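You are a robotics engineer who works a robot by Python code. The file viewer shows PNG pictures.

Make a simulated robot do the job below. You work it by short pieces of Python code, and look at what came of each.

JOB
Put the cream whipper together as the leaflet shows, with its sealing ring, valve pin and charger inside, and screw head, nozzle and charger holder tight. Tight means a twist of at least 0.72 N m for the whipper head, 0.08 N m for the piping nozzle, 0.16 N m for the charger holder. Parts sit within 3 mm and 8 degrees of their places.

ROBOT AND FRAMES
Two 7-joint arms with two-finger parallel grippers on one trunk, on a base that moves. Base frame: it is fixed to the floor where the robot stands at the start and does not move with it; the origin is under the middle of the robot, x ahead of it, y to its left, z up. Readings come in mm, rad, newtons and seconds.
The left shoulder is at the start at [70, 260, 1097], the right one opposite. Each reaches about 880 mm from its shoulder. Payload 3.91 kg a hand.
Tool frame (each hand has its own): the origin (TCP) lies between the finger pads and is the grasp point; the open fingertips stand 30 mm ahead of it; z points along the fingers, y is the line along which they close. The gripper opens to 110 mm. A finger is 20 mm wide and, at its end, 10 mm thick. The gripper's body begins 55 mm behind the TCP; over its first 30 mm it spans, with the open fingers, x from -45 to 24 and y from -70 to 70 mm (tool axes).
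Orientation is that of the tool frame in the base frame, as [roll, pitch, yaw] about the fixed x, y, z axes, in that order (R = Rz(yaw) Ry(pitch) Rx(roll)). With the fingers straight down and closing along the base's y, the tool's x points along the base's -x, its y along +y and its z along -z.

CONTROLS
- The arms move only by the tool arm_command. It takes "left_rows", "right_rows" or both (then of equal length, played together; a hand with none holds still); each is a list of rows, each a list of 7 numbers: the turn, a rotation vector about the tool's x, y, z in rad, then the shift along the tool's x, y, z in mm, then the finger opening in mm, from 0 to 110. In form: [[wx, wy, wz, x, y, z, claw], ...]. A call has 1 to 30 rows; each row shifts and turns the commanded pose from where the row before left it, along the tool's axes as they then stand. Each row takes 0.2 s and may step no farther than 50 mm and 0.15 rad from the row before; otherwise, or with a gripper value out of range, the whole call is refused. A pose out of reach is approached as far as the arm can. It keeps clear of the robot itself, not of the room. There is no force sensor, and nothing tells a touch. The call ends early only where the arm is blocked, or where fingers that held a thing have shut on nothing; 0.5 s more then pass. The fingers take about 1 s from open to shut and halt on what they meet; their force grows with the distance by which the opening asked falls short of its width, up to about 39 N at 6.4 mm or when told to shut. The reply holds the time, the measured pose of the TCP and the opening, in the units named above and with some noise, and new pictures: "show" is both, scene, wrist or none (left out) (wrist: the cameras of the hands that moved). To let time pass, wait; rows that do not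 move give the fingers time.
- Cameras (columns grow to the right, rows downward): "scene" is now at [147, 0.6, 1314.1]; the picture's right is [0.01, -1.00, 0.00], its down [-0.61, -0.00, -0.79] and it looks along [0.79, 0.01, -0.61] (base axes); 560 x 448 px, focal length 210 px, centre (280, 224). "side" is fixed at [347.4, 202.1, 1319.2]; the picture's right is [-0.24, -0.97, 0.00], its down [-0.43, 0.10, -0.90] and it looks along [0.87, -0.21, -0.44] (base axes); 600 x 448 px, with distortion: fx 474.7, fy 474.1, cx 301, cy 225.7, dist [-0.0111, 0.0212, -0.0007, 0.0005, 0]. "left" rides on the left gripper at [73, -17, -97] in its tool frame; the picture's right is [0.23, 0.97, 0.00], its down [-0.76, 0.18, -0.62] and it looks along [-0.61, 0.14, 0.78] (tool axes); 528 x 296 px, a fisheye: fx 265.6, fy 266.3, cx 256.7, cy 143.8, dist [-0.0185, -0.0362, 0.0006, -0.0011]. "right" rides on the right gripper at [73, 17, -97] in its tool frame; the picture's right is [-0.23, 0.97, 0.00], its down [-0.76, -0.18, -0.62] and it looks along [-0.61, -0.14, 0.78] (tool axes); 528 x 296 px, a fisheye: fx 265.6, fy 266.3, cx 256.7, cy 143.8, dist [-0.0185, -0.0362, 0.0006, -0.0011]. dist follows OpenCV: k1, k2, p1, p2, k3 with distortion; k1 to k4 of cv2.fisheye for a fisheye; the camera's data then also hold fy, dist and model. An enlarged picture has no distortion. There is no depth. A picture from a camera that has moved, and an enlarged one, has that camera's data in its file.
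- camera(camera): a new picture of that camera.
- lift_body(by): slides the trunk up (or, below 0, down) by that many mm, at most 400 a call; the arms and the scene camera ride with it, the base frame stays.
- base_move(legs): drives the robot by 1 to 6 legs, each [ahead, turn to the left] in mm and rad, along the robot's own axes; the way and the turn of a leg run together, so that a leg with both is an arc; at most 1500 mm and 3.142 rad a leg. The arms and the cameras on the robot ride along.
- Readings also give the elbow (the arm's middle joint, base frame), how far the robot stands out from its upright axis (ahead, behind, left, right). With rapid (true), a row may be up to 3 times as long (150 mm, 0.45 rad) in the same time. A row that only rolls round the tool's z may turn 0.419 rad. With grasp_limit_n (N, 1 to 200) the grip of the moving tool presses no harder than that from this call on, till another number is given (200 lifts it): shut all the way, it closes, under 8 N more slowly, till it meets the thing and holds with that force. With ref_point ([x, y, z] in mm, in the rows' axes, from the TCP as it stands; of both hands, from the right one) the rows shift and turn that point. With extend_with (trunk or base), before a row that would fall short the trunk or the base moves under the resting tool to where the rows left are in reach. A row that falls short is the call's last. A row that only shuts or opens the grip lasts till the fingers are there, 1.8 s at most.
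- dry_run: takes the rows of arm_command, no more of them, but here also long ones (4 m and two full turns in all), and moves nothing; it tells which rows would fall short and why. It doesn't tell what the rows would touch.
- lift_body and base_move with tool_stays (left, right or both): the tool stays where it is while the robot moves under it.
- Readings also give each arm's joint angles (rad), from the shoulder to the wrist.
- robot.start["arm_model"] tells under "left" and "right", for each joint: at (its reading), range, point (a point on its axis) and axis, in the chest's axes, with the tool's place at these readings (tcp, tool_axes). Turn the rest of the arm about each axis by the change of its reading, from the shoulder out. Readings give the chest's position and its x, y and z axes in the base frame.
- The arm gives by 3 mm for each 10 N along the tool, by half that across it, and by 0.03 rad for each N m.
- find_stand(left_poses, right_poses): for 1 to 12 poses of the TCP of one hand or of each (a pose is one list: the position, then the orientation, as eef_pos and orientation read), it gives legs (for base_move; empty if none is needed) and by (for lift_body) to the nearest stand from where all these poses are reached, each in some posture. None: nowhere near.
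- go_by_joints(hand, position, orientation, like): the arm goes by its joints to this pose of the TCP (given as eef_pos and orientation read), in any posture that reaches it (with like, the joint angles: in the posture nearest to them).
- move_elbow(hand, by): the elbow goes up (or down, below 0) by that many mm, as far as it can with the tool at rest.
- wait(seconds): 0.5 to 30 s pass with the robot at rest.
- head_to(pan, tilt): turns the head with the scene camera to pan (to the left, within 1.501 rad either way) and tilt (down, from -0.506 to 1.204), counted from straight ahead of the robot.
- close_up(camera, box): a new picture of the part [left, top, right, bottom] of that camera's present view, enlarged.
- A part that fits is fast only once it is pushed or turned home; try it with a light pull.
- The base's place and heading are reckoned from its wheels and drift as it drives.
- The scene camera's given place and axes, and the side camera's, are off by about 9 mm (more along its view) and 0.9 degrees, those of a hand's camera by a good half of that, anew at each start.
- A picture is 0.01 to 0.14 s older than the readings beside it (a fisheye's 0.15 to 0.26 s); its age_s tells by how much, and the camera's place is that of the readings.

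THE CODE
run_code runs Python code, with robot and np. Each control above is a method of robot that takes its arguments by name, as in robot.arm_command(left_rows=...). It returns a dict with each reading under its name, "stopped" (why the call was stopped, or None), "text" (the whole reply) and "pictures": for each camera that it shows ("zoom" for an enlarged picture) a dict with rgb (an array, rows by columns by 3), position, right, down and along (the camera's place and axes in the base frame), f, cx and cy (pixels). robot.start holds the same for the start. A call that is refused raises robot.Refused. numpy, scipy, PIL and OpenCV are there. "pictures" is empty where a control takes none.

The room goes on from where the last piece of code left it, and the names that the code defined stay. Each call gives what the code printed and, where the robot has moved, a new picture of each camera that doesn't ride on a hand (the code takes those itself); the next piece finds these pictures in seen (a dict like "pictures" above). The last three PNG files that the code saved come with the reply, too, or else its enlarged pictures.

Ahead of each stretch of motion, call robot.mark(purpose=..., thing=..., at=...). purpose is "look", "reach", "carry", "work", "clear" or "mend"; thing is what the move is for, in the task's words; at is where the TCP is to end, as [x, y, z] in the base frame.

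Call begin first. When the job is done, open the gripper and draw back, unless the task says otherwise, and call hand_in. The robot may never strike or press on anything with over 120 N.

Request:
begin()

```text
The code runs in /workdir/runs/start0.
time: 0.0
left_eef_pos: [561.4, 290.4, 1077.1]
left_orientation: [3.14, 0.001, -3.142]
left_gripper_width: 109.9
left_joint angles: [2.327, 0.44, -2.175, 1.433, -1.459, 0.693, 2.391]
left_elbow: [337.2, 400.0, 1327.6]
right_eef_pos: [352.9, -157.3, 1102.0]
right_orientation: [3.138, 0.002, 3.141]
right_gripper_width: 110.0
right_joint angles: [2.346, 0.478, -1.494, 2.236, -1.442, 0.803, -2.871]
right_elbow: [317.8, -401.3, 1344.7]
trunk travel left (down, up): [-607.0, 333.0]
robot x, y, heading: [3.6, -5.7, -0.0]
stands out: [616.0, 284.0, 482.0, 470.0]
chest position: [0.3, -1.8, 1097.6]
chest axes: [[1.0, 0.0, -0.0002], [0.0, 1.0, 0.0], [0.0002, 0.0, 1.0]]
head pan, tilt: [0.007, 0.654]
at 0 s; pictures: scene, side
```

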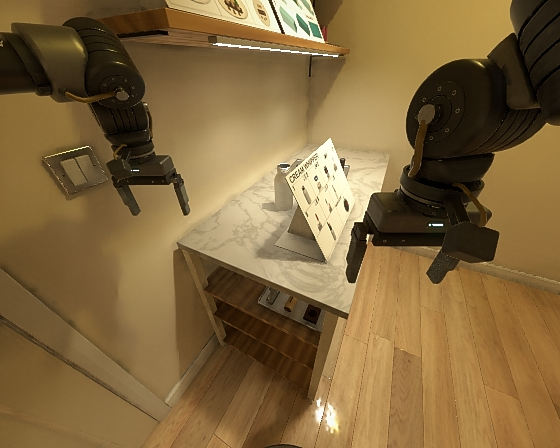

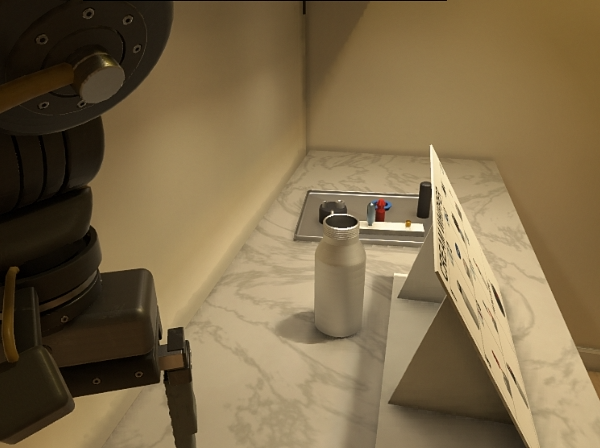

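```python
from PIL import Image
import json
def save(p,name):
    Image.fromarray(p['rgb']).save(name)
print({k:(v if k not in('pictures','text') else None) for k,v in robot.start.items()})
r=robot.close_up(camera='scene',box=[265,130,385,270]); save(r['pictures']['zoom'],'a.png'); print(r['text'])
r=robot.close_up(camera='side',box=[285,160,445,280]); save(r['pictures']['zoom'],'b.png'); print(r['text'])
print({k:v for k,v in r['pictures']['zoom'].items() if k!='rgb'})
```

```text
{'stopped': None, 'text': None, 'time': 0.0, 'left_eef_pos': [561.4, 290.4, 1077.1], 'left_orientation': [3.14, 0.001, -3.142], 'left_gripper_width': 109.9, 'left_joint angles': [2.327, 0.44, -2.175, 1.433, -1.459, 0.693, 2.391], 'left_elbow': [337.2, 400.0, 1327.6], 'right_eef_pos': [352.9, -157.3, 1102.0], 'right_orientation': [3.138, 0.002, 3.141], 'right_gripper_width': 110.0, 'right_joint angles': [2.346, 0.478, -1.494, 2.236, -1.442, 0.803, -2.871], 'right_elbow': [317.8, -401.3, 1344.7], 'trunk travel left (down, up)': [-607.0, 333.0], 'robot x, y, heading': [3.6, -5.7, -0.0], 'stands out': [616.0, 284.0, 482.0, 470.0], 'chest position': [0.3, -1.8, 1097.6], 'chest axes': [[1.0, 0.0, -0.0002], [0.0, 1.0, 0.0], [0.0002, 0.0, 1.0]], 'head pan, tilt': [0.007, 0.654], 'pictures': None, 'arm_model': {'left': {'at': [2.32705, 0.4407, -2.17503, 1.43239, -1.45997, 0.69255, 2.39058], 'range': [[-1.15192, 2.96706], [-0.40143, 2.56563], [-2.56563, 2.56563], [0.03491, 2.51327], [-1.46608, 1.46608], [-2.00713, 2.00713], [-3.00197, 3.00197]], 'point': [[69.8, 187.8, 0.1], [69.8, 260.1, 0.1], [144.5, 308.5, 70.6], [338.7, 398.4, 229.7], [525.5, 257.3, 229.7], [561.7, 291.0, 170.1], [561.8, 291.0, 115.1]], 'axis': [[0.0, -1.0, 0.0], [-0.6863, 0.0, 0.7273], [-0.6578, -0.4265, -0.6208], [0.3886, 0.5138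, -0.7648], [-0.5625, -0.5251, -0.6386], [-0.6823, 0.7311, -0.0002], [-0.0003, 0.0, 1.0]], 'slides': [False, False, False, False, False, False, False], 'tcp': [561.8, 291.0, -19.9], 'tool_axes': [[-1.0, 0.0001, -0.0003], [0.0001, 1.0, 0.0], [0.0003, 0.0, -1.0]]}, 'right': {'at': [2.34502, 0.47752, -1.49435, 2.23507, -1.44182, 0.80198, -2.87159], 'range': [[-1.15192, 2.96706], [-0.40143, 2.56563], [-2.56563, 2.56563], [0.03491, 2.51327], [-1.46608, 1.46608], [-2.00713, 2.00713], [-3.00197, 3.00197]], 'point': [[69.8, -187.8, 0.1], [69.8, -260.2, 0.1], [141.9, -312.4, 70.6], [318.6, -406.7, 246.7], [298.6, -173.4, 248.7], [352.4, -158.4, 194.9], [352.5, -158.3, 139.9]], 'axis': [[0.0, -1.0, 0.0], [0.6993, 0.0, -0.7149], [0.6349, -0.4597, 0.621], [-0.7223, -0.0678, 0.6882], [0.669, 0.1839, 0.7202], [-0.2669, 0.9637, 0.0018], [0.0015, 0.0023, -1.0]], 'slides': [False, False, False, False, False, False, False], 'tcp': [352.7, -158.0, 4.9], 'tool_axes': [[-1.0, -0.0001, -0.0015], [-0.0001, 1.0, 0.0023], [0.0015, 0.0023, -1.0]]}}}
3.20 times; it has an f, cx and cy of its own
3.72 times; it has an f, cx and cy of its own
{'position': array([ 347.4,  202.1, 1319.2]), 'right': array([-0.2376, -0.9714,  0.    ]), 'down': array([-0.4268,  0.1044, -0.8983]), 'along': array([ 0.8725, -0.2135, -0.4394]), 'f': 1763.8, 'cx': 62.0, 'cy': 244.3, 'age_s': 0.11}
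at 0 s; pictures: a.png, b.png
```

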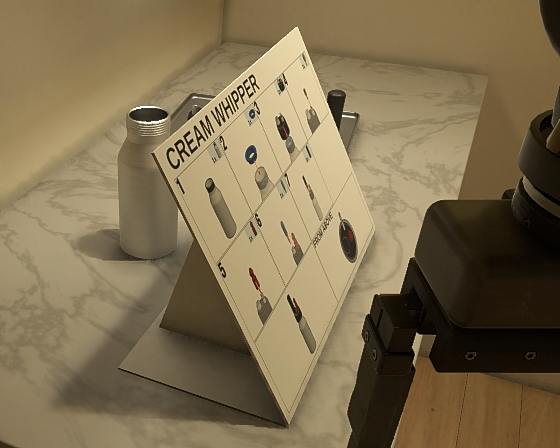

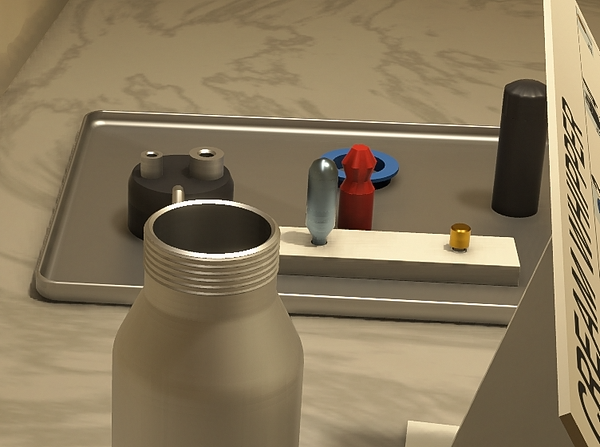

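```python
import cv2
from scipy.spatial.transform import Rotation as Rot
def ray(p,u,v):
    fx=p['f']; fy=p.get('fy',fx)
    if 'dist' in p and p['dist'] is not None:
        K=np.array([[fx,0,p['cx']],[0,fy,p['cy']],[0,0,1.]])
        pt=np.array([[[u,v]]],float)
        if 'fish' in str(p.get('model','')):
            x,y=cv2.fisheye.undistortPoints(pt,K,np.array(p['dist'],float))[0,0]
        else:
            x,y=cv2.undistortPoints(pt,K,np.array(p['dist'],float))[0,0]
    else:
        x=(u-p['cx'])/fx; y=(v-p['cy'])/fy
    d=np.array(p['right'])*x+np.array(p['down'])*y+np.array(p['along'])
    return np.array(p['position'],float), d/np.linalg.norm(d)
def onz(p,u,v,z):
    o,d=ray(p,u,v); return o+d*(z-o[2])/d[2]
def tri(*rs):
    A=np.zeros((3,3));b=np.zeros(3)
    for o,d in rs:
        M=np.eye(3)-np.outer(d,d);A+=M;b+=M@o
    x=np.linalg.solve(A,b)
    return x,[float(np.linalg.norm(np.cross(x-o,d))) for o,d in rs]
def proj(p,X):
    X=np.atleast_2d(np.array(X,float))-np.array(p['position'])
    c=np.stack([X@np.array(p['right']),X@np.array(p['down']),X@np.array(p['along'])],1)
    fx=p['f']; fy=p.get('fy',fx)
    K=np.array([[fx,0,p['cx']],[0,fy,p['cy']],[0,0,1.]])
    if 'dist' in p and p['dist'] is not None:
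        if 'fish' in str(p.get('model','')):
            return cv2.fisheye.projectPoints(c[None],np.zeros(3),np.zeros(3),K,np.array(p['dist'],float))[0][0]
        return cv2.projectPoints(c,np.zeros(3),np.zeros(3),K,np.array(p['dist'],float))[0][:,0]
    return np.stack([c[:,0]/c[:,2]*fx+p['cx'],c[:,1]/c[:,2]*fy+p['cy']],1)
def zoom(cam,box,name=None):
    p=robot.close_up(camera=cam,box=[int(b) for b in box])['pictures']['zoom']
    if name: save(p,name)
    return p
np.set_printoptions(precision=3,suppress=True)
S0=robot.start['pictures']['scene']; D0=robot.start['pictures']['side']
print({k:v for k,v in D0.items() if k!='rgb'})
a=zoom('scene',[265,130,385,270]); b=zoom('side',[285,160,445,280])
print('bottle top',tri(ray(a,147,112),ray(b,211,227)))
print('holder top',tri(ray(a,337,91),ray(b,527,82)))
print('far corner R',tri(ray(S0,389,153),ray(D0,496,161)))
print('far corner L',tri(ray(a,223,42),ray(D0,306,151)))
print('leaflet far top',tri(ray(a,298,27),ray(D0,431,145)))
print('leaflet near top',tri(ray(a,153,153),ray(D0,435,272)))
Image.fromarray(S0['rgb']).resize((1120,896),Image.LANCZOS).save('a.png')
```

```text
{'position': array([ 347.4,  202.1, 1319.2]), 'right': array([-0.238, -0.971,  0.   ]), 'down': array([-0.427,  0.104, -0.898]), 'along': array([ 0.873, -0.213, -0.439]), 'f': 474.7, 'cx': 301.0, 'cy': 225.7, 'fy': 474.1, 'dist': array([-0.011,  0.021, -0.001,  0.001,  0.   ]), 'model': 'radial', 'age_s': 0.11}
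bottle top (array([967.256, -10.957, 996.477]), [10.389201202317214, 10.389201202317398])
holder top (array([1333.402, -354.027,  891.921]), [12.29867763222752, 12.298677632227248])
far corner R (array([1614.269, -751.588,  826.307]), [10.55844558883309, 10.55844558883326])
far corner L (array([2019.971, -225.332,  774.674]), [12.513384247722584, 12.513384247722422])
leaflet far top (array([1076.556, -209.797, 1070.632]), [10.798617781931405, 10.798617781931346])
leaflet near top (array([ 694.033,  -14.021, 1068.35 ]), [10.150938341116273, 10.150938341116102])
at 0 s; pictures: a.png
```

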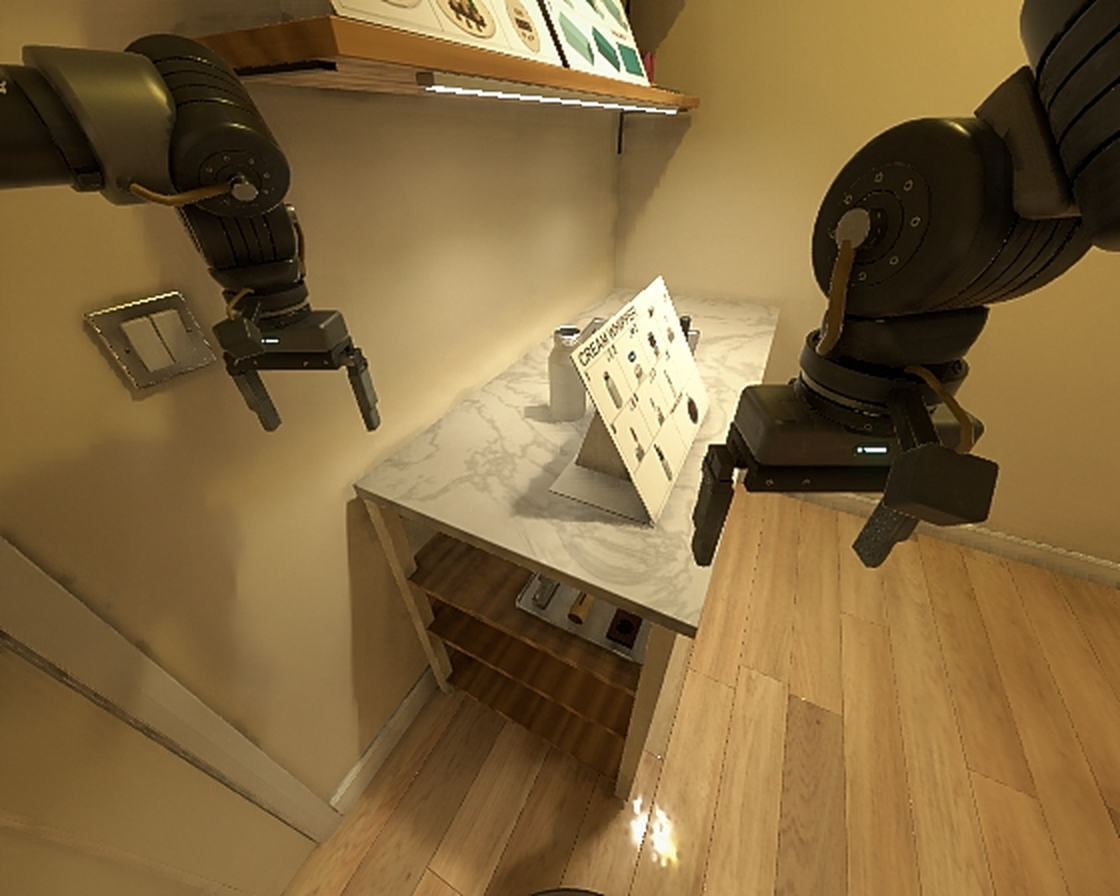

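```python
print('leg R',onz(S0,624/2,800/2,0),'leg L',onz(S0,447/2,694/2,0))
print('wall L',onz(S0,345/2,812/2,0),onz(S0,435/2,690/2,0))
print('wall far',onz(S0,790/2,497/2,0),onz(S0,1115/2,585/2,0))
for z in (800,830,860,890):
    print(z,'nearR',onz(S0,697/2,627/2,z),'nearL',onz(S0,354/2,484/2,z),'farR',onz(S0,779/2,307/2,z),'farL',onz(a,223,42,z))
    print('  side farR',onz(D0,496,161,z),'farL',onz(D0,306,151,z), 'bottle', onz(a,147,245,z), onz(D0,338,326,z))
    print('  leaflet',onz(a,287,427,z),onz(a,375,232,z),onz(a,118,370,z),'tray',onz(b,35,295,z),onz(b,88,113,z),onz(b,515,212,z))
z1=zoom('scene',[282,135,358,200],'a.png')
z2=zoom('scene',[290,185,366,262],'b.png')
```

```text
leg R [ 437.76  -154.952    0.   ] leg L [677.172 333.524  -0.   ]
wall L [410.768 521.52    0.   ] [687.87  371.181  -0.   ]
wall far [ 1504.229 -1017.84      0.   ] [ 1057.958 -1996.922     0.   ]
800 nearR [ 437.    -174.827  800.   ] nearL [706.613 377.037 800.   ] farR [1648.877 -773.634  800.   ] farL [1890.422 -208.207  800.   ]
  side farR [1712.562 -825.334  800.   ] farL [1981.034 -216.518  800.   ] bottle [945.184  -9.881 800.   ] [977.088 -18.191 800.   ]
  leaflet [ 607.577 -149.104  800.   ] [ 982.004 -341.123  800.   ] [689.828  23.983 800.   ] tray [1311.502  -16.227  800.   ] [1602.817 -126.247  800.   ] [1353.138 -368.595  800.   ]
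830 nearR [ 420.077 -164.59   830.   ] nearL [673.957 355.07  830.   ] farR [1561.236 -728.454  830.   ] farL [1788.685 -196.022  830.   ]
  side farR [1633.681 -765.967  830.   ] farL [1886.641 -192.33   830.   ] bottle [898.606  -9.269 830.   ] [940.704  -5.463 830.   ]
  leaflet [ 580.7   -140.368  830.   ] [ 933.278 -321.182  830.   ] [658.152  22.619 830.   ] tray [1255.795   -3.612  830.   ] [1530.277 -107.275  830.   ] [1295.026 -335.619  830.   ]
860 nearR [ 403.154 -154.354  860.   ] nearL [641.301 333.104 860.   ] farR [1473.595 -683.274  860.   ] farL [1686.949 -183.837  860.   ]
  side farR [1554.801 -706.601  860.   ] farL [1792.248 -168.142  860.   ] bottle [852.029  -8.658 860.   ] [904.32    7.266 860.   ]
  leaflet [ 553.823 -131.632  860.   ] [ 884.552 -301.241  860.   ] [626.475  21.254 860.   ] tray [1200.088    9.003  860.   ] [1457.738  -88.302  860.   ] [1236.913 -302.644  860.   ]
890 nearR [ 386.231 -144.117  890.   ] nearL [608.645 311.137 890.   ] farR [1385.953 -638.094  890.   ] farL [1585.213 -171.652  890.   ]
  side farR [1475.92  -647.235  890.   ] farL [1697.854 -143.954  890.   ] bottle [805.451  -8.046 890.   ] [867.936  19.995 890.   ]
  leaflet [ 526.947 -122.896  890.   ] [ 835.826 -281.3    890.   ] [594.799  19.89  890.   ] tray [1144.381   21.618  890.   ] [1385.198  -69.33   890.   ] [1178.8   -269.669  890.   ]
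at 0 s; pictures: a.png, b.png
```

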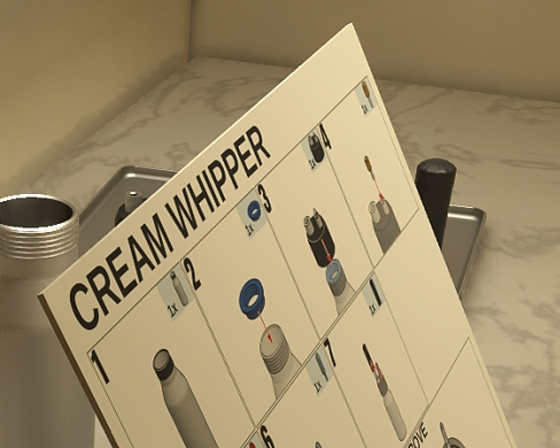

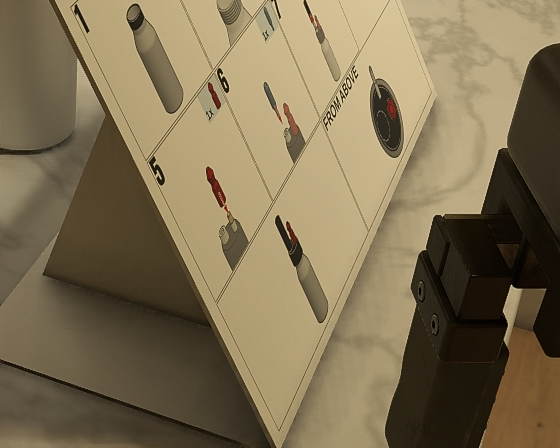

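```python
O=np.array([440,-177,0.]); th=-0.459
U=np.array([np.cos(th),np.sin(th),0]); N=np.array([-np.sin(th),np.cos(th),0]); Z=np.array([0,0,1.])
def toC(p): p=np.array(p,float)-O; return np.array([p@U,p@N,p[2]])
def frC(c): return O+c[0]*U+c[1]*N+c[2]*Z
for nm,(u,v,z) in dict(head=(181,175,835),ring=(363,165,812),nozzle=(358,150,860),charger=(319,243,825),pin=(460,250,825),holder=(515,208,803),t1=(33,297,810),t2=(88,111,810)).items():
    print(nm,toC(onz(b,u,v,z)))
print('bottle',toC([960,-12,996]))
def onplane(p,u,v,n,c):
    o,d=ray(p,u,v); return o+d*(c-o@n)/(d@n)
w=onplane(S0,238/2,76/2,N,O@N+620); print('shelf wall near',toC(w))
print('shelf front',toC(onz(S0,337/2,57/2,w[2])),toC(onz(S0,698/2,108/2,w[2])))
print('far wall',toC([1504,-1018,0]),toC([1058,-1997,0]),'left wall',toC([410,521,0]))
print('robot',toC([0,0,0]))
AM=robot.start['arm_model']
def fk(hand,q,all=False):
    m=AM[hand]; T=np.eye(4); pts=[];axs=[]
    for i in range(7):
        a=np.array(m['axis'][i]);a=a/np.linalg.norm(a); p=np.array(m['point'][i])
        pts.append(T[:3,:3]@p+T[:3,3]); axs.append(T[:3,:3]@a)
        R=Rot.from_rotvec(a*(q[i]-m['at'][i])).as_matrix()
        A=np.eye(4);A[:3,:3]=R;A[:3,3]=p-R@p
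        T=T@A
    P=T[:3,:3]@np.array(m['tcp'])+T[:3,3]
    R=T[:3,:3]@np.array(m['tool_axes']).T
    return (P,R,np.array(pts),np.array(axs)) if all else (P,R)
for h in('left','right'):
    pts=np.array(AM[h]['point']); print(h,np.linalg.norm(np.diff(pts,axis=0),axis=1))
zoom('scene',[90,0,360,110],'a.png')
```

```text
head [837.351 458.263 835.   ]
ring [935.201 340.623 812.   ]
nozzle [847.464 341.606 860.   ]
charger [772.678 358.537 825.   ]
pin [781.941 270.444 825.   ]
holder [903.589 233.133 803.   ]
t1 [688.698 526.39  810.   ]
t2 [999.58  556.497 810.   ]
bottle [393.074 378.309 996.   ]
shelf wall near [  48.049  620.    1357.407]
shelf front [ -15.997  390.835 1357.407] [1326.894  393.625 1357.407]
far wall [1326.478 -282.546    0.   ] [ 1360.389 -1357.817     0.   ] left wall [-336.145  612.463    0.   ]
robot [-472.878  -36.263    0.   ]
left [ 72.3   113.547 266.662 234.101  77.449  55.   ]
right [ 72.4   113.55  266.696 234.164  77.549  55.   ]
at 0 s; pictures: a.png
```

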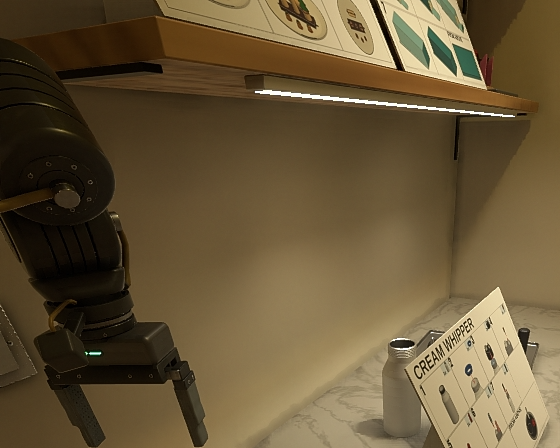

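```python
from scipy.optimize import least_squares
def ik(hand,P,R,q0,w=0.0,margin=0.03):
    rg=np.array(AM[hand]['range']); lo=rg[:,0]+margin; hi=rg[:,1]-margin
    q0=np.clip(q0,lo+1e-4,hi-1e-4)
    def f(q):
        p,r=fk(hand,q)
        return np.r_[(p-P),200*Rot.from_matrix(r@R.T).as_rotvec(),(0.3+w)*(q-q0)]
    def J(q):
        p,r,pts,axs=fk(hand,q,True)
        return np.vstack([np.cross(axs,p-pts).T,200*axs.T,(0.3+w)*np.eye(7)])
    s=least_squares(f,q0,J,bounds=(lo,hi),max_nfev=60)
    return s.x,np.linalg.norm(s.fun[:6])
Rdown=np.diag([-1.,1,-1])
def Rz(a): return Rot.from_rotvec([0,0,a]).as_matrix()
def Ry(a): return Rot.from_rotvec([0,a,0]).as_matrix()
def Rx(a): return Rot.from_rotvec([a,0,0]).as_matrix()
qR0=np.array(AM['right']['at']); qL0=np.array(AM['left']['at'])
for zz in (-350,-250,-150,-50,50):
    for x in (420,600,700,740,770):
        best=None
        for yaw in (0,1.5,-1.5):
            q,e=ik('right',np.array([x,-150 if x>500 else 0,zz]),Rz(yaw)@Rdown,qR0)
            if best is None or e<best[1]-0.5: best=(q,e,yaw)
        q,e,yaw=best
        print(zz,x,round(e,1),yaw,q,fk('right',q,True)[2][3].round())
```

```text
-350 420 0.0 0 [ 1.627 -0.048 -1.968  1.786 -1.168 -0.028 -2.896] [ 446. -213.    9.]
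-350 600 0.0 -1.5 [ 1.573  0.215 -1.931  1.229 -1.231  0.12  -2.178] [ 446. -313.  -10.]
-350 700 2.8 -1.5 [ 1.52  -0.155 -2.536  0.406 -0.988  0.814 -2.363] [ 439. -184.  -44.]
-350 740 26.7 -1.5 [ 1.508 -0.141 -2.536  0.364 -0.891  0.787 -2.331] [ 440. -189.  -49.]
-350 770 45.2 -1.5 [ 1.497 -0.132 -2.536  0.334 -0.819  0.764 -2.307] [ 440. -193.  -53.]
-250 420 0.0 0 [ 1.821 -0.013 -1.833  1.888 -1.242  0.156 -2.819] [ 438. -226.   86.]
-250 600 0.0 -1.5 [ 1.765  0.236 -1.916  1.328 -1.325  0.254 -2.122] [ 440. -320.   62.]
-250 700 0.0 -1.5 [ 1.756 -0.112 -2.536  0.634 -1.014  0.877 -2.297] [ 442. -200.   44.]
-250 740 21.9 -1.5 [ 1.689 -0.139 -2.536  0.443 -1.018  0.886 -2.378] [ 443. -190.   19.]
-250 770 39.7 -1.5 [ 1.673 -0.13  -2.536  0.406 -0.942  0.862 -2.35 ] [ 443. -194.   13.]
-150 420 0.0 0 [ 2.016  0.021 -1.717  1.893 -1.295  0.379 -2.821] [ 414. -237.  159.]
-150 600 0.0 -1.5 [ 1.947  0.219 -1.907  1.307 -1.428  0.418 -2.157] [ 423. -314.  128.]
-150 700 4.8 -1.5 [ 1.896 -0.139 -2.536  0.577 -1.205  1.002 -2.455] [ 431. -190.   95.]
-150 740 27.1 -1.5 [ 1.867 -0.129 -2.536  0.516 -1.104  0.969 -2.412] [ 434. -194.   85.]
-150 770 44.2 -1.5 [ 1.845 -0.121 -2.536  0.472 -1.027  0.944 -2.38 ] [ 436. -197.   77.]
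-50 420 0.0 0 [ 2.216  0.036 -1.654  1.791 -1.355  0.615 -2.916] [ 374. -243.  226.]
-50 600 0.0 -1.5 [ 2.175  0.131 -2.078  1.192 -1.436  0.704 -2.26 ] [ 390. -283.  203.]
-50 700 20.6 -1.5 [ 2.075 -0.121 -2.536  0.643 -1.246  1.073 -2.473] [ 409. -197.  158.]
-50 740 41.7 -1.5 [ 2.037 -0.113 -2.536  0.575 -1.145  1.038 -2.425] [ 415. -200.  146.]
-50 770 57.8 -1.5 [ 2.008 -0.107 -2.536  0.525 -1.069  1.012 -2.391] [ 420. -202.  136.]
50 420 0.0 0 [ 2.617 -0.017 -1.983  1.651 -1.013  1.007 -2.972] [ 270. -225.  321.]
50 600 0.0 -1.5 [ 2.389 -0.084 -2.527  0.971 -1.344  1.21  -2.449] [ 345. -211.  257.]
50 700 45.0 -1.5 [ 2.24  -0.098 -2.536  0.687 -1.238  1.129 -2.459] [ 380. -206.  213.]
50 740 64.4 -1.5 [ 2.193 -0.093 -2.536  0.612 -1.141  1.094 -2.411] [ 389. -208.  198.]
50 770 79.5 -1.5 [ 2.158 -0.089 -2.536  0.558 -1.066  1.068 -2.375] [ 396. -209.  187.]
at 0 s; pictures: none, as the robot has not moved
```

```python
from scipy.interpolate import CubicSpline, PchipInterpolator
from scipy.spatial.transform import Slerp
ST=dict(robot.start)
def upd(r):
    for k,v in r.items():
        if k not in('pictures',): ST[k]=v
    if r.get('stopped'): print('STOPPED:',r['stopped'])
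    return r
def pose(h,r=None):
    r=r or ST
    return np.array(r[h+'_eef_pos'],float),Rot.from_euler('xyz',r[h+'_orientation']).as_matrix()
GRIP={'left':110.,'right':110.}
def path(P0,R0,g0,wps,v=40.,w=0.13,blend=40.,n=None):
    # wps: list of (P,R,g); returns poses per row, smooth with rounded corners
    Ps=[np.array(P0,float)];Rs=[R0];gs=[g0]
    for P,R,g in wps:
        Ps.append(Ps[-1] if P is None else np.array(P,float));Rs.append(Rs[-1] if R is None else R);gs.append(gs[-1] if g is None else g)
    d=[max(np.linalg.norm(Ps[i+1]-Ps[i])/v,Rot.from_matrix(Rs[i].T@Rs[i+1]).magnitude()/w,1e-3) for i in range(len(wps))]
    s=np.r_[0,np.cumsum(d)]
    if n is None: n=max(1,int(np.ceil(s[-1]+ (1.5 if s[-1]>1.5 else 0.5))))
    wt=np.ones(n)
    if n>=5: wt[[0,-1]]=0.45; wt[[1,-2]]=0.85
    elif n>=3: wt[[0,-1]]=0.6
    t=np.minimum(np.cumsum(wt)/wt.sum()*s[-1],s[-1])
    sl=Slerp(s,Rot.from_matrix(np.array(Rs))); Pa=np.array(Ps)
    lin=lambda x: np.array([np.interp(x,s,Pa[:,k]) for k in range(3)])
    out=[]
    for x in t:
        p=lin(x)
        for i in range(1,len(s)-1):
            bl=min(blend/v,d[i-1]/2,d[i]/2)
            if abs(x-s[i])<bl:
                a=(x-s[i]+bl)/(2*bl); p=(1-a)**2*lin(s[i]-bl)+2*a*(1-a)*Pa[i]+a*a*lin(s[i]+bl)
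        out.append((p,sl(x).as_matrix(),float(np.interp(x,s,gs))))
    return out
def torows(P0,R0,ps):
    rows=[];P,R=P0,R0
    for p,r,g in ps:
        rows.append([*map(float,Rot.from_matrix(R.T@r).as_rotvec()),*map(float,R.T@(p-P)),float(np.clip(g,0,110))]);P,R=p,r
    return rows
def send(rows,**kw):
    n=max(len(x) for x in rows.values())
    for h in rows:
        rows[h]=rows[h]+[[0,0,0,0,0,0,rows[h][-1][6]]]*(n-len(rows[h]))
    for i in range(0,n,30):
        r=upd(robot.arm_command(**{h+'_rows':x[i:i+30] for h,x in rows.items()},**kw))
        for h in rows: GRIP[h]=rows[h][i:i+30][-1][6]
        if r['stopped']: break
    return r
def move(h,wps,v=40.,w=0.13,blend=40.,dry=False,n=None,**kw):
    P0,R0=pose(h)
    rows=torows(P0,R0,path(P0,R0,GRIP[h],wps,v,w,blend,n))
    if dry: return robot.dry_run(**{h+'_rows':rows[:30]})
    return send({h:rows},**kw)
def rep(h):
    print(h,np.array(ST[h+'_eef_pos']),'C',toC(ST[h+'_eef_pos']).round(1),ST[h+'_orientation'],'w',ST[h+'_gripper_width'],'q',ST[h+'_joint angles'],'elbC',toC(ST[h+'_elbow']).round())
d=move('left',[([400,220,1100],None,None)],dry=True); print(d)
robot.mark(purpose='reach',thing='bottle (hand drawn in to pass the shelf)',at=[400,220,1100])
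r=move('left',[([400,220,1100],None,None)]); print(r['text'])
```

```text
{'stopped': None, 'text': 'left hand would fall short: row 6 (row 6: joint 5, 7 at its end (1 is at the shoulder); short by 15.0 mm and 0.0 rad; the last pose is in reach with the trunk moved by -50.0 mm; with extend_with the robot looks for a place from which the rows are in reach)', 'left hand would fall short': 'row 6 (row 6: joint 5, 7 at its end (1 is at the shoulder); short by 15.0 mm and 0.0 rad; the last pose is in reach with the trunk moved by -50.0 mm; with extend_with the robot looks for a place from which the rows are in reach)', 'pictures': {}}
time: 1.8
left_eef_pos: [416.1, 225.6, 1098.3]
left_orientation: [3.14, 0.001, -3.142]
left_gripper_width: 109.9
left_joint angles: [2.424, 0.583, -1.808, 2.07, -1.459, 0.735, 3.012]
left_elbow: [292.5, 443.8, 1345.1]
left hand out of reach, approached as far as the arm can: row 6 (row 6: joint 5, 7 at its end (1 is at the shoulder); short by 16.0 mm and 0.0 rad)
right_eef_pos: [352.8, -157.4, 1101.9]
right_orientation: [3.138, 0.002, 3.141]
right_gripper_width: 110.0
right_joint angles: [2.344, 0.478, -1.494, 2.236, -1.442, 0.801, -2.871]
right_elbow: [317.8, -401.3, 1344.7]
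left joints allow a turn about the tool's z of: [5.934, 0.0]
trunk travel left (down, up): [-607.0, 333.0]
robot x, y, heading: [3.6, -5.7, -0.0]
stands out: [463.0, 284.0, 514.0, 470.0]
chest position: [-0.1, -2.0, 1097.9]
chest axes: [[1.0, 0.0001, 0.0002], [-0.0001, 1.0, 0.0002], [-0.0002, -0.0002, 1.0]]
head pan, tilt: [0.007, 0.654]
at 2 s; pictures: scene, side
```

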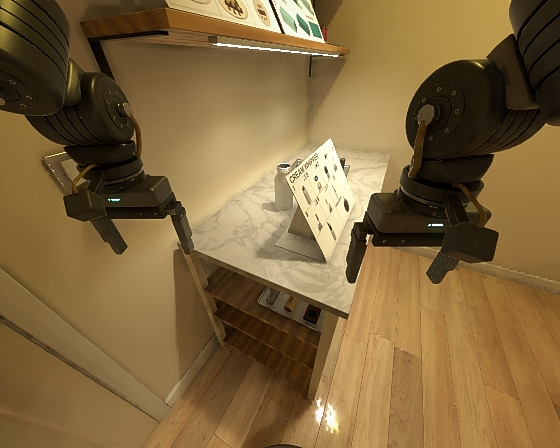

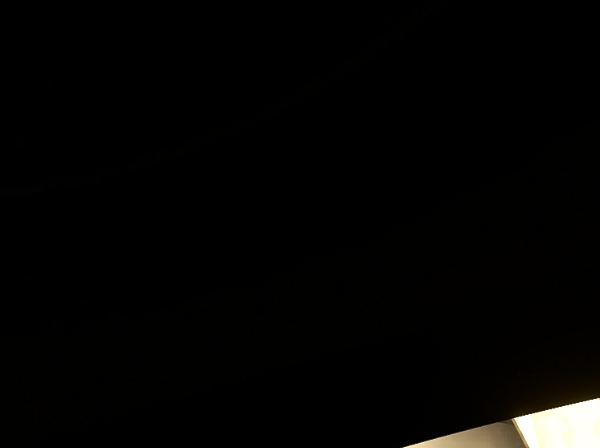

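```python
p=zoom('scene',[70,0,190,96],'a.png')
S1=seen['scene']
w=onplane(S1,80,23,N,O@N+615); print(toC(w)); c=onz(S1,168,28.5,w[2]); print(toC(c),np.linalg.norm(c[:2]))
c=onplane(S1,168,28.5,U,w@U); print(toC(c),np.linalg.norm(c[:2]))
def sim(legs,x=0,y=0,h=0):
    out=[]
    for d,t in legs:
        for i in range(50):
            h+=t/100;x+=d/50*np.cos(h);y+=d/50*np.sin(h);h+=t/100;out.append((x,y,h))
    return np.array(out)
legs=[[-80,-1.55],[1200,1.091],[330,1.571]]
tr=sim(legs); cs=np.array([toC([x,y,0]) for x,y,h in tr])
print(cs[[49,99,149]],tr[-1],np.min(np.hypot(np.minimum(cs[:,0],0),np.minimum(cs[:,1],0))))
```

```text
[ -21.99   615.    1374.819]
[ 109.571  531.959 1374.819] 813.7097887638496
[ -21.99   385.337 1357.206] 617.2900050513801
[[-541.534  -13.816    0.   ]
 [ 434.202 -606.02     0.   ]
 [ 644.268 -395.911    0.   ]] [ 842.175 -817.377    1.112] 395.9111190634372
at 2 s; pictures: a.png
```

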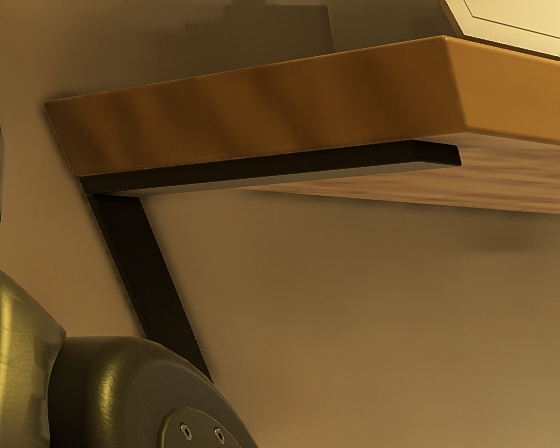

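```python
robot.mark(purpose='reach',thing='cream whipper parts (drive to the counter front)',at=list(map(float,frC([470,120,1100]))))
r=upd(robot.base_move(legs=[[-100,-1.53]])); print(r['text'])
```

```text
time: 6.3
left_eef_pos: [176.9, -343.3, 1097.9]
left_orientation: [3.141, 0.001, 1.609]
left_gripper_width: 109.9
left_joint angles: [2.423, 0.581, -1.808, 2.068, -1.459, 0.737, 3.012]
left_elbow: [388.2, -214.0, 1344.7]
right_eef_pos: [-209.4, -294.9, 1102.7]
right_orientation: [3.138, 0.002, 1.609]
right_gripper_width: 110.0
right_joint angles: [2.344, 0.476, -1.494, 2.236, -1.442, 0.801, -2.871]
right_elbow: [-459.6, -272.0, 1345.3]
trunk travel left (down, up): [-608.0, 332.0]
robot x, y, heading: [-67.1, 64.5, -1.536]
stands out: [463.0, 284.0, 513.0, 470.0]
chest position: [-65.4, 63.2, 1096.9]
chest axes: [[0.039, -0.9992, 0.0], [0.9992, 0.039, 0.0002], [-0.0002, 0.0, 1.0]]
head pan, tilt: [0.007, 0.654]
at 6 s; pictures: scene, side
```

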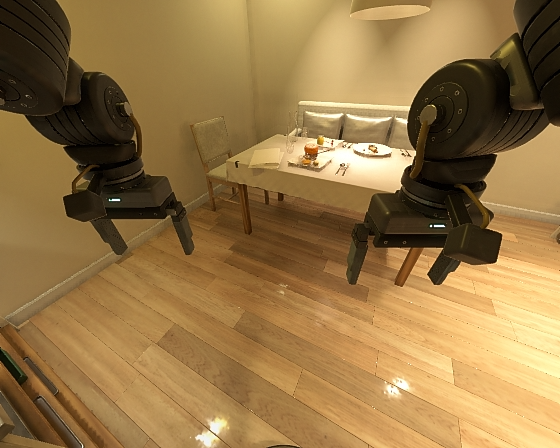

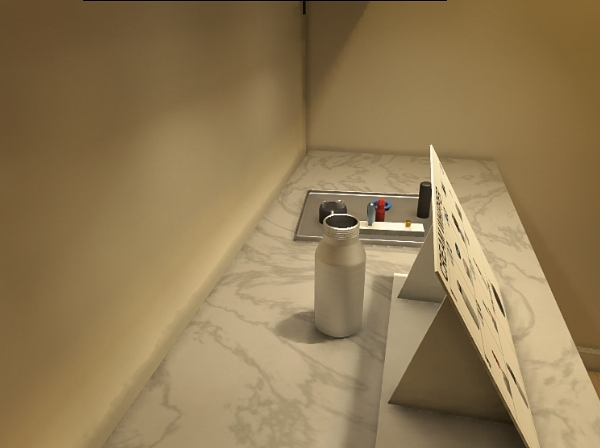

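```python
S1=seen['scene']
print('table legs',toC(onz(S1,398,285,0)),toC(onz(S1,247,234,0)))
x,y,h=ST['robot x, y, heading']
def legs_of(a): return [[a[0],th-h],[a[1],np.pi/2]]
s=least_squares(lambda a: toC([*sim(legs_of(a),x,y,h)[-1][:2],0])[:2]-[690,-420],[1250,300])
legs=legs_of(s.x); print(legs)
tr=sim(legs,x,y,h); cs=np.array([toC([a,b_,0]) for a,b_,_ in tr]); print(cs[[49,99]],np.min(np.hypot(np.minimum(cs[:,0],0),np.minimum(cs[:,1],0))))
tl=onz(S1,398,285,0); print('min dist table',np.min(np.hypot(tr[:,0]-tl[0],tr[:,1]-tl[1])))
el=np.array([toC([a+318*np.cos(t)+401*np.sin(t),b_+318*np.sin(t)-401*np.cos(t),0]) for a,b_,t in tr]); print('elbow max u',el[:,0].max())
```

```text
table legs [ -794.037 -1405.653     0.   ] [  541.492 -1340.853     0.   ]
[[np.float64(1273.6626249847623), 1.077], [np.float64(330.2645532421558), 1.5707963267948966]]
[[ 479.738 -630.262    0.   ]
 [ 690.    -420.       0.   ]] 419.99999999999994
min dist table 1153.2815244636618
elbow max u 1168.745453455513
at 6 s; pictures: none, as the robot has not moved
```

```python
r=upd(robot.base_move(legs=[[float(a),float(b_)] for a,b_ in legs])); print(r['text'])
S2=r['pictures']['scene']; print({k:v for k,v in S2.items() if k!='rgb'})
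Image.fromarray(S2['rgb']).resize((1120,896),Image.LANCZOS).save('a.png')
```

```text
time: 17.0
left_eef_pos: [858.9, -330.9, 1097.0]
left_orientation: [-3.141, 0.001, -2.029]
left_gripper_width: 109.9
left_joint angles: [2.423, 0.581, -1.806, 2.066, -1.461, 0.737, 3.012]
left_elbow: [610.7, -341.9, 1342.5]
right_eef_pos: [1174.3, -559.2, 1101.8]
right_orientation: [3.14, 0.002, -2.029]
right_gripper_width: 110.0
right_joint angles: [2.344, 0.476, -1.492, 2.238, -1.442, 0.801, -2.868]
right_elbow: [1381.4, -697.8, 1343.4]
trunk travel left (down, up): [-608.0, 332.0]
robot x, y, heading: [875.8, -809.0, 1.115]
stands out: [463.0, 284.0, 513.0, 470.0]
chest position: [877.7, -806.1, 1097.8]
chest axes: [[0.4425, 0.8968, 0.0001], [-0.8968, 0.4425, 0.0003], [0.0002, -0.0002, 1.0]]
head pan, tilt: [0.007, 0.654]
cut short: leg 1, 2
{'position': array([ 941.3, -673.7, 1314.3]), 'right': array([ 0.899, -0.437, -0.   ]), 'down': array([-0.266, -0.548, -0.793]), 'along': array([ 0.346,  0.713, -0.609]), 'f': 209.6, 'cx': 280.0, 'cy': 224.0, 'age_s': 0.083}
at 17 s; pictures: scene, side, a.png
```

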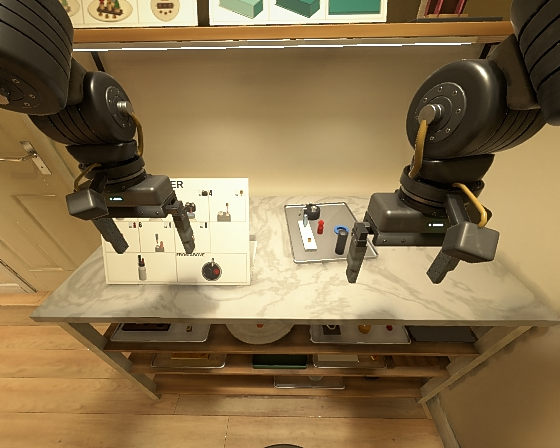

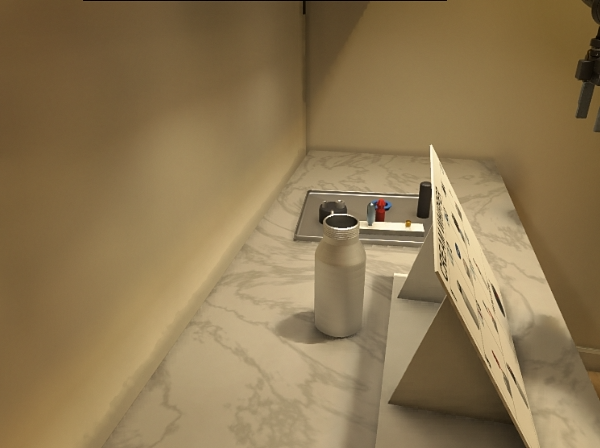

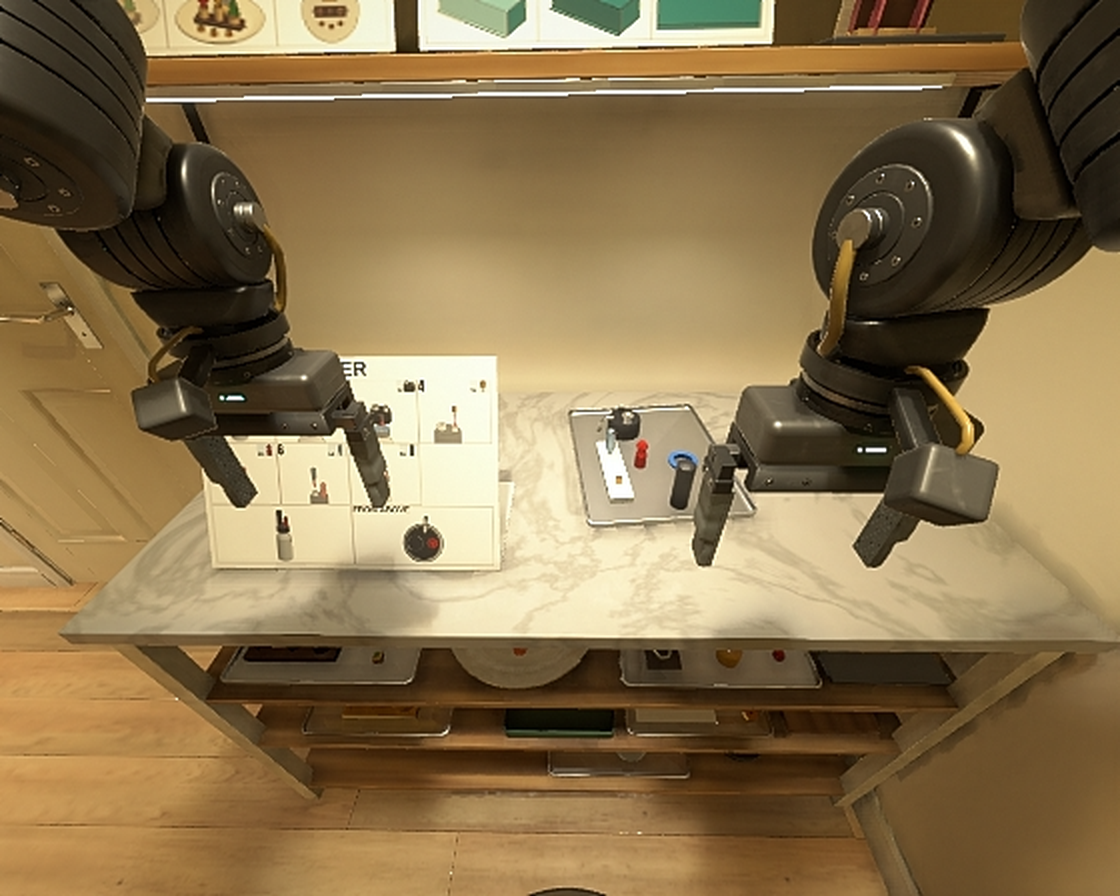

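```python
print('robotC',toC([875.8,-809,0]))
print('legs',toC(onz(S2,318/2,799/2,0)),toC(onz(S2,838/2,807/2,0)))
for z in (780,800,820):
    print(z,'nearR',toC(onz(S2,60/2,634/2,z)),'edge',toC(onz(S2,1100/2,640/2,z)),'back',toC(onz(S2,600/2,393/2,z)))
print('corner tri',toC(tri(ray(S2,30,317),ray(S0,697/2,627/2))[0]))
print('leaflet top R',toC(tri(ray(S2,248,177.5),ray(a,298,27))[0]) if isinstance(a,dict) else None)
print('shelf',toC(onplane(S2,280,39,N,O@N+388)))
zoom('scene',[165,172,255,240],'a.png')
zoom('scene',[105,215,255,290],'b.png')
T1=zoom('scene',[283,197,363,265],'c.png')
```

```text
robotC [ 670.702 -373.503    0.   ]
legs [71.179 64.776  0.   ] [1343.637   58.228    0.   ]
780 nearR [  4.038  62.914 780.   ] edge [1374.865   64.018  780.   ] back [763.892 700.734 780.   ]
800 nearR [ 28.947  52.204 800.   ] edge [1348.461   53.268  800.   ] back [760.358 666.15  800.   ]
820 nearR [ 53.856  41.495 820.   ] edge [1322.057   42.517  820.   ] back [756.823 631.565 820.   ]
corner tri [ 13.776  27.452 790.616]
leaflet top R [ 583.608  259.095 1073.2  ]
shelf [ 665.271  388.    1355.972]
at 17 s; pictures: a.png, b.png, c.png
```

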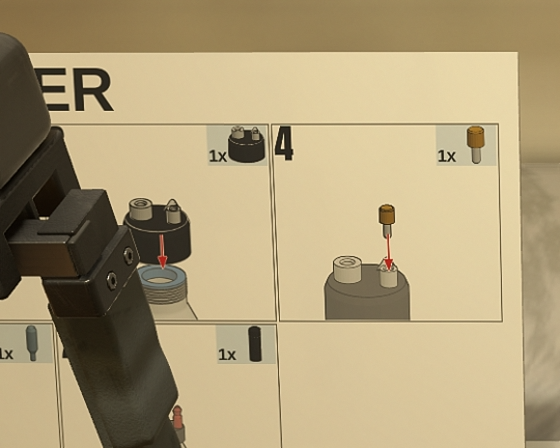

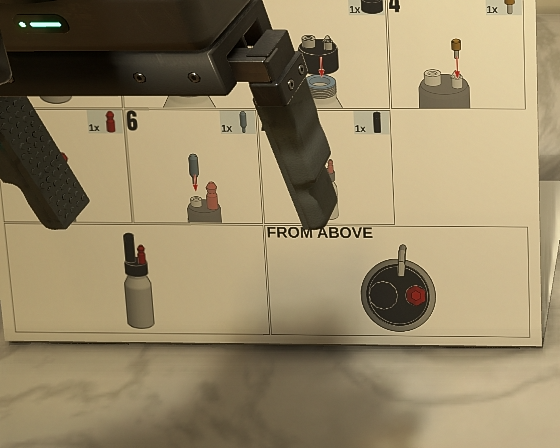

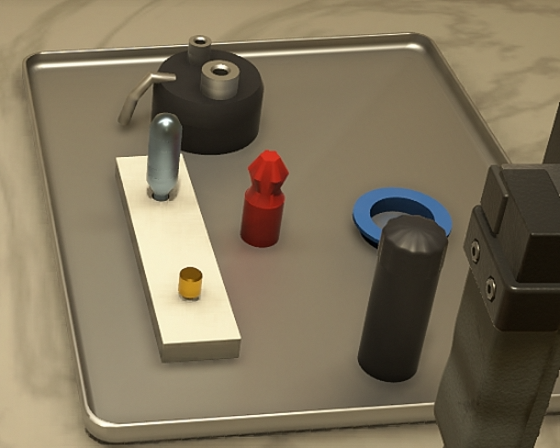

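```python
def setframe():
    global RO,RM
    x,y,h=ST['robot x, y, heading']; c=ST['chest position']; ax=np.array(ST['chest axes'])
    hh=np.arctan2(ax[0][1],ax[0][0])
    RO=np.array([c[0],c[1],0.]); RM=Rz(hh)
def L(p): return (np.array(p,float)-RO)@RM
def W(p): return RO+RM@np.array(p,float)
setframe()
p=zoom('scene',[255,420,315,448],'a.png')
for z in (790,800):
  print(z)
  for nm,(u,v,dz) in dict(head=(208,80,35),ring=(402,215,10),nozzle=(260,232,3),charger=(162,197,22),pin=(189,297,22),holder=(388,358,3)).items():
    print(nm,L(onz(T1,u,v,z+dz)))
  print('edge',L(onz(S2,280,318.5,z)),'leaflet foot R',L(onz(S2,250,284.5,z)),'tray FL',L(onz(T1,90,435,z+8)),'tray BL',L(onz(T1,25,55,z+8)))
print('leaflet top R',L(onz(S2,248,177.5,1070)))
```

```text
790
head [ 887.581 -129.101  825.   ]
ring [ 781.779 -233.765  800.   ]
nozzle [ 774.003 -149.65   793.   ]
charger [782.899 -91.307 812.   ]
pin [696.368 -98.126 812.   ]
holder [ 670.062 -202.339  793.   ]
edge [427.993   3.439 790.   ] leaflet foot R [532.414  93.635 790.   ] tray FL [610.706 -41.514 798.   ] tray BL [959.121 -12.882 798.   ]
800
head [ 872.443 -126.43   835.   ]
ring [ 769.434 -229.189  810.   ]
nozzle [ 761.973 -146.75   803.   ]
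charger [770.237 -89.459 822.   ]
pin [685.428 -96.141 822.   ]
holder [ 660.026 -198.428  803.   ]
edge [422.631   3.403 800.   ] leaflet foot R [525.061  91.879 800.   ] tray FL [601.722 -40.68  808.   ] tray BL [943.389 -12.603 808.   ]
leaflet top R [ 669.718   90.977 1070.   ]
at 17 s; pictures: a.png
```

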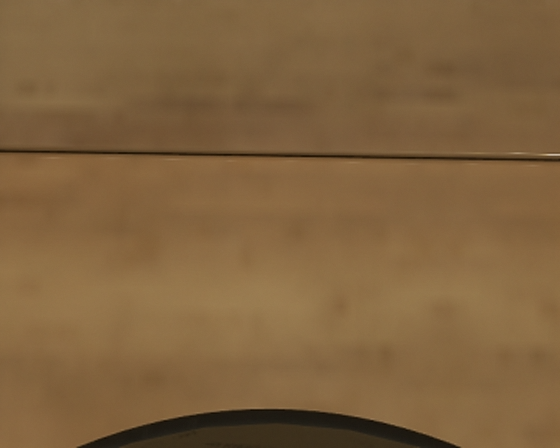

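```python
for z in (0,100,200,300,400,600):
    P=[L(onz(p,u,v,z)) for u,v in((78,447),(270,409),(468,447))]
    c=(P[0]+P[2])/2; sg=P[1][0]-c[0]; hc=np.linalg.norm(P[0]-P[2])/2
    print(z,P[1],(hc*hc+sg*sg)/2/sg)
print('low shelf edge',[L(onz(S2,280,394,z)) for z in (0,100,150)])
# tilt needed for the head at x=740,y=-128
for zz in (-270,-350):
  for t in (0,0.2,0.3,0.4,0.5):
    q,e=ik('right',np.array([745,-128,zz]),Ry(-t)@Rdown,qR0); print(zz,t,round(e,1),q)
```

```text
0 [287.418 -14.365   0.   ] 338.9094407165485
100 [276.724 -13.154 100.   ] 313.1231331218954
200 [266.031 -11.943 200.   ] 287.33682552723883
300 [255.338 -10.732 300.   ] 261.55051793258457
400 [244.644  -9.521 400.   ] 235.7642103379294
600 [223.258  -7.099 600.   ] 184.19159514862068
low shelf edge [array([460.562,   3.833,   0.   ]), array([436.695,   3.659, 100.   ]), array([424.761,   3.573, 150.   ])]
-270 0 102.6 [ 1.877 -0.006 -2.536  1.094 -0.559  0.509 -2.972]
-270 0.2 88.0 [ 1.902 -0.03  -2.536  1.199 -0.615  0.27  -2.972]
-270 0.3 80.6 [ 1.906 -0.04  -2.536  1.243 -0.638  0.155 -2.972]
-270 0.4 73.3 [ 1.907 -0.048 -2.536  1.283 -0.658  0.041 -2.972]
-270 0.5 66.1 [ 1.903 -0.054 -2.536  1.319 -0.676 -0.073 -2.972]
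-350 0 109.3 [ 1.73  -0.021 -2.536  1.027 -0.553  0.41  -2.972]
-350 0.2 94.9 [ 1.747 -0.045 -2.536  1.123 -0.612  0.172 -2.972]
-350 0.3 87.8 [ 1.748 -0.055 -2.536  1.162 -0.636  0.058 -2.972]
-350 0.4 80.8 [ 1.744 -0.063 -2.536  1.195 -0.657 -0.055 -2.972]
-350 0.5 74.1 [ 1.736 -0.07  -2.536  1.224 -0.676 -0.168 -2.972]
at 17 s; pictures: none, as the robot has not moved
```

```python
def ikm(hand,P,R,n=8,seed=0):
    rng=np.random.default_rng(seed); rg=np.array(AM[hand]['range']); res=[]
    for i in range(n):
        q0=np.array(AM[hand]['at'])+rng.normal(0,0.3,7); q0[6]=rng.uniform(-2.9,2.9)
        res.append(ik(hand,np.array(P,float),R,q0))
    return min(res,key=lambda t:t[1])
for zz in (-270,-350):
  for t in (0,0.15,0.3,0.4):
    q,e=ikm('right',[742,-128,zz],Ry(-t)@Rz(-np.pi/2)@Rdown); print(zz,t,round(e,1),q)
for zz in (-110,-190,-250):
  for t in (0,0.2):
    q,e=ikm('left',[660,280,zz],Ry(-t)@Rz(np.pi/2)@Rdown); print('L',zz,t,round(e,1),q)
```

```text
-270 0 25.5 [ 1.652 -0.17  -2.536  0.423 -0.977  0.864 -2.256]
-270 0.15 3.7 [ 1.638 -0.189 -2.536  0.395 -0.965  0.793 -2.248]
-270 0.3 0.0 [ 1.715 -0.033 -2.268  0.759 -0.948  0.358 -2.177]
-270 0.4 0.0 [ 1.716  0.05  -2.153  0.923 -0.941  0.128 -2.15 ]
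-350 0 30.4 [ 1.507 -0.171 -2.536  0.361 -0.877  0.78  -2.223]
-350 0.15 9.3 [ 1.491 -0.188 -2.536  0.335 -0.86   0.703 -2.214]
-350 0.3 0.0 [ 1.56  -0.078 -2.344  0.629 -0.839  0.352 -2.172]
-350 0.4 0.0 [ 1.564  0.014 -2.19   0.804 -0.845  0.088 -2.186]
L -110 0 0.0 [ 2.12   0.201 -2.511  1.049 -1.114  0.858 -2.353]
L -110 0.2 0.0 [ 2.16   0.368 -2.322  1.321 -1.064  0.494 -2.199]
L -190 0 0.0 [ 1.99   0.259 -2.429  1.111 -1.055  0.68  -2.286]
L -190 0.2 0.0 [ 2.03   0.397 -2.323  1.374 -0.97   0.355 -2.147]
L -250 0 0.0 [ 1.858  0.288 -2.334  1.082 -1.074  0.551 -2.313]
L -250 0.2 0.0 [ 1.925  0.397 -2.339  1.369 -0.896  0.271 -2.131]
at 17 s; pictures: none, as the robot has not moved
```

```python
def Rside(az,up=True,tilt=0.):
    z=np.array([np.cos(az)*np.cos(tilt),np.sin(az)*np.cos(tilt),-np.sin(tilt)]); y=np.array([np.sin(az),-np.cos(az),0])*(1 if up else -1)
    return np.stack([np.cross(y,z),y,z],1)
for zz in (-140,-60,20,80):
    q,e=ikm('right',[385,-50,zz],Rz(np.pi)@Rdown); print('R',zz,round(e,1),q)
for az in (-0.5,-0.8,-1.0):
  for t in (0,0.2):
    q,e=ikm('left',[385,-50,-285],Rside(az,True,t),n=12); print('L',az,t,round(e,1),q,fk('left',q,True)[2][3].round())
robot.mark(purpose='reach',thing='cream whipper parts (up to the counter)',at=list(map(float,W([416+145,226,1158]))))
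r=upd(robot.lift_body(by=60))
r=upd(robot.base_move(legs=[[145,0]])); print(r['text'])
setframe(); S3=r['pictures']['scene']
```

```text
R -140 0.0 [ 2.113  0.141 -1.756  2.142 -1.184  0.393  0.457]
R -60 0.0 [ 2.272  0.174 -1.687  2.064 -1.221  0.607  0.388]
R 20 0.0 [ 2.427  0.177 -1.665  1.915 -1.3    0.81   0.241]
R 80 0.0 [ 2.531  0.146 -1.669  1.745 -1.436  0.943  0.046]
L -0.5 0 0.0 [-0.004  0.134 -1.228  2.129  0.786 -0.343  2.872] [  79.  282. -379.]
L -0.5 0.2 0.0 [ 1.302 -0.069 -2.161  2.222 -0.709 -1.977 -0.477] [ 427.  208. -116.]
L -0.8 0 0.0 [ 0.509  0.38  -1.714  2.157  0.912 -0.442 -2.972] [ 243.  372. -319.]
L -0.8 0.2 0.0 [ 1.336 -0.082 -2.163  2.243 -1.436 -1.91   0.159] [ 431.  203. -104.]
L -1.0 0 0.0 [ 0.463  0.486 -1.47   2.148  0.433 -0.349 -2.74 ] [ 229.  410. -311.]
L -1.0 0.2 0.0 [ 0.691  0.486 -1.673  2.235  0.495 -0.654 -2.624] [ 290.  410. -271.]
time: 20.4
left_eef_pos: [919.0, -204.6, 1158.9]
left_orientation: [-3.141, -0.001, -2.026]
left_gripper_width: 109.9
left_joint angles: [2.423, 0.581, -1.806, 2.068, -1.459, 0.737, 3.012]
left_elbow: [671.4, -218.3, 1404.9]
right_eef_pos: [1234.4, -429.9, 1162.2]
right_orientation: [3.14, 0.002, -2.027]
right_gripper_width: 110.0
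right_joint angles: [2.342, 0.476, -1.492, 2.238, -1.442, 0.801, -2.868]
right_elbow: [1443.5, -566.9, 1405.2]
trunk travel left (down, up): [-668.0, 272.0]
robot x, y, heading: [939.5, -673.9, 1.114]
stands out: [462.0, 284.0, 513.0, 470.0]
chest position: [938.3, -676.8, 1157.1]
chest axes: [[0.4397, 0.8982, 0.0009], [-0.8982, 0.4397, 0.0002], [-0.0002, -0.0009, 1.0]]
head pan, tilt: [0.007, 0.654]
at 20 s; pictures: scene, side
```

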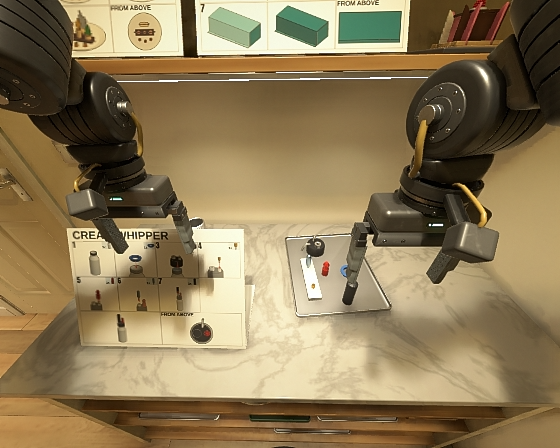

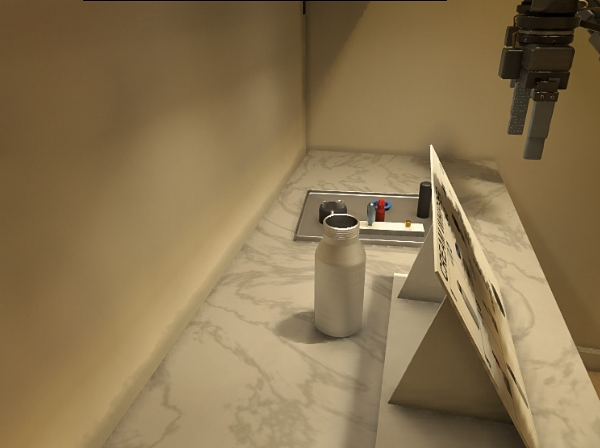

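```python
zoom('scene',[112,236,202,282],'a.png')
zoom('scene',[72,272,162,318],'b.png')
zoom('scene',[155,272,235,348],'c.png')
print({k:v for k,v in seen['side'].items() if k!='rgb'})
```

```text
{'position': array([ 347.4,  202.1, 1319.2]), 'right': array([-0.238, -0.971,  0.   ]), 'down': array([-0.427,  0.104, -0.898]), 'along': array([ 0.873, -0.213, -0.439]), 'f': 474.7, 'cx': 301.0, 'cy': 225.7, 'fy': 474.1, 'dist': array([-0.011,  0.021, -0.001,  0.001,  0.   ]), 'model': 'radial', 'age_s': 0.086}
at 20 s; pictures: a.png, b.png, c.png
```

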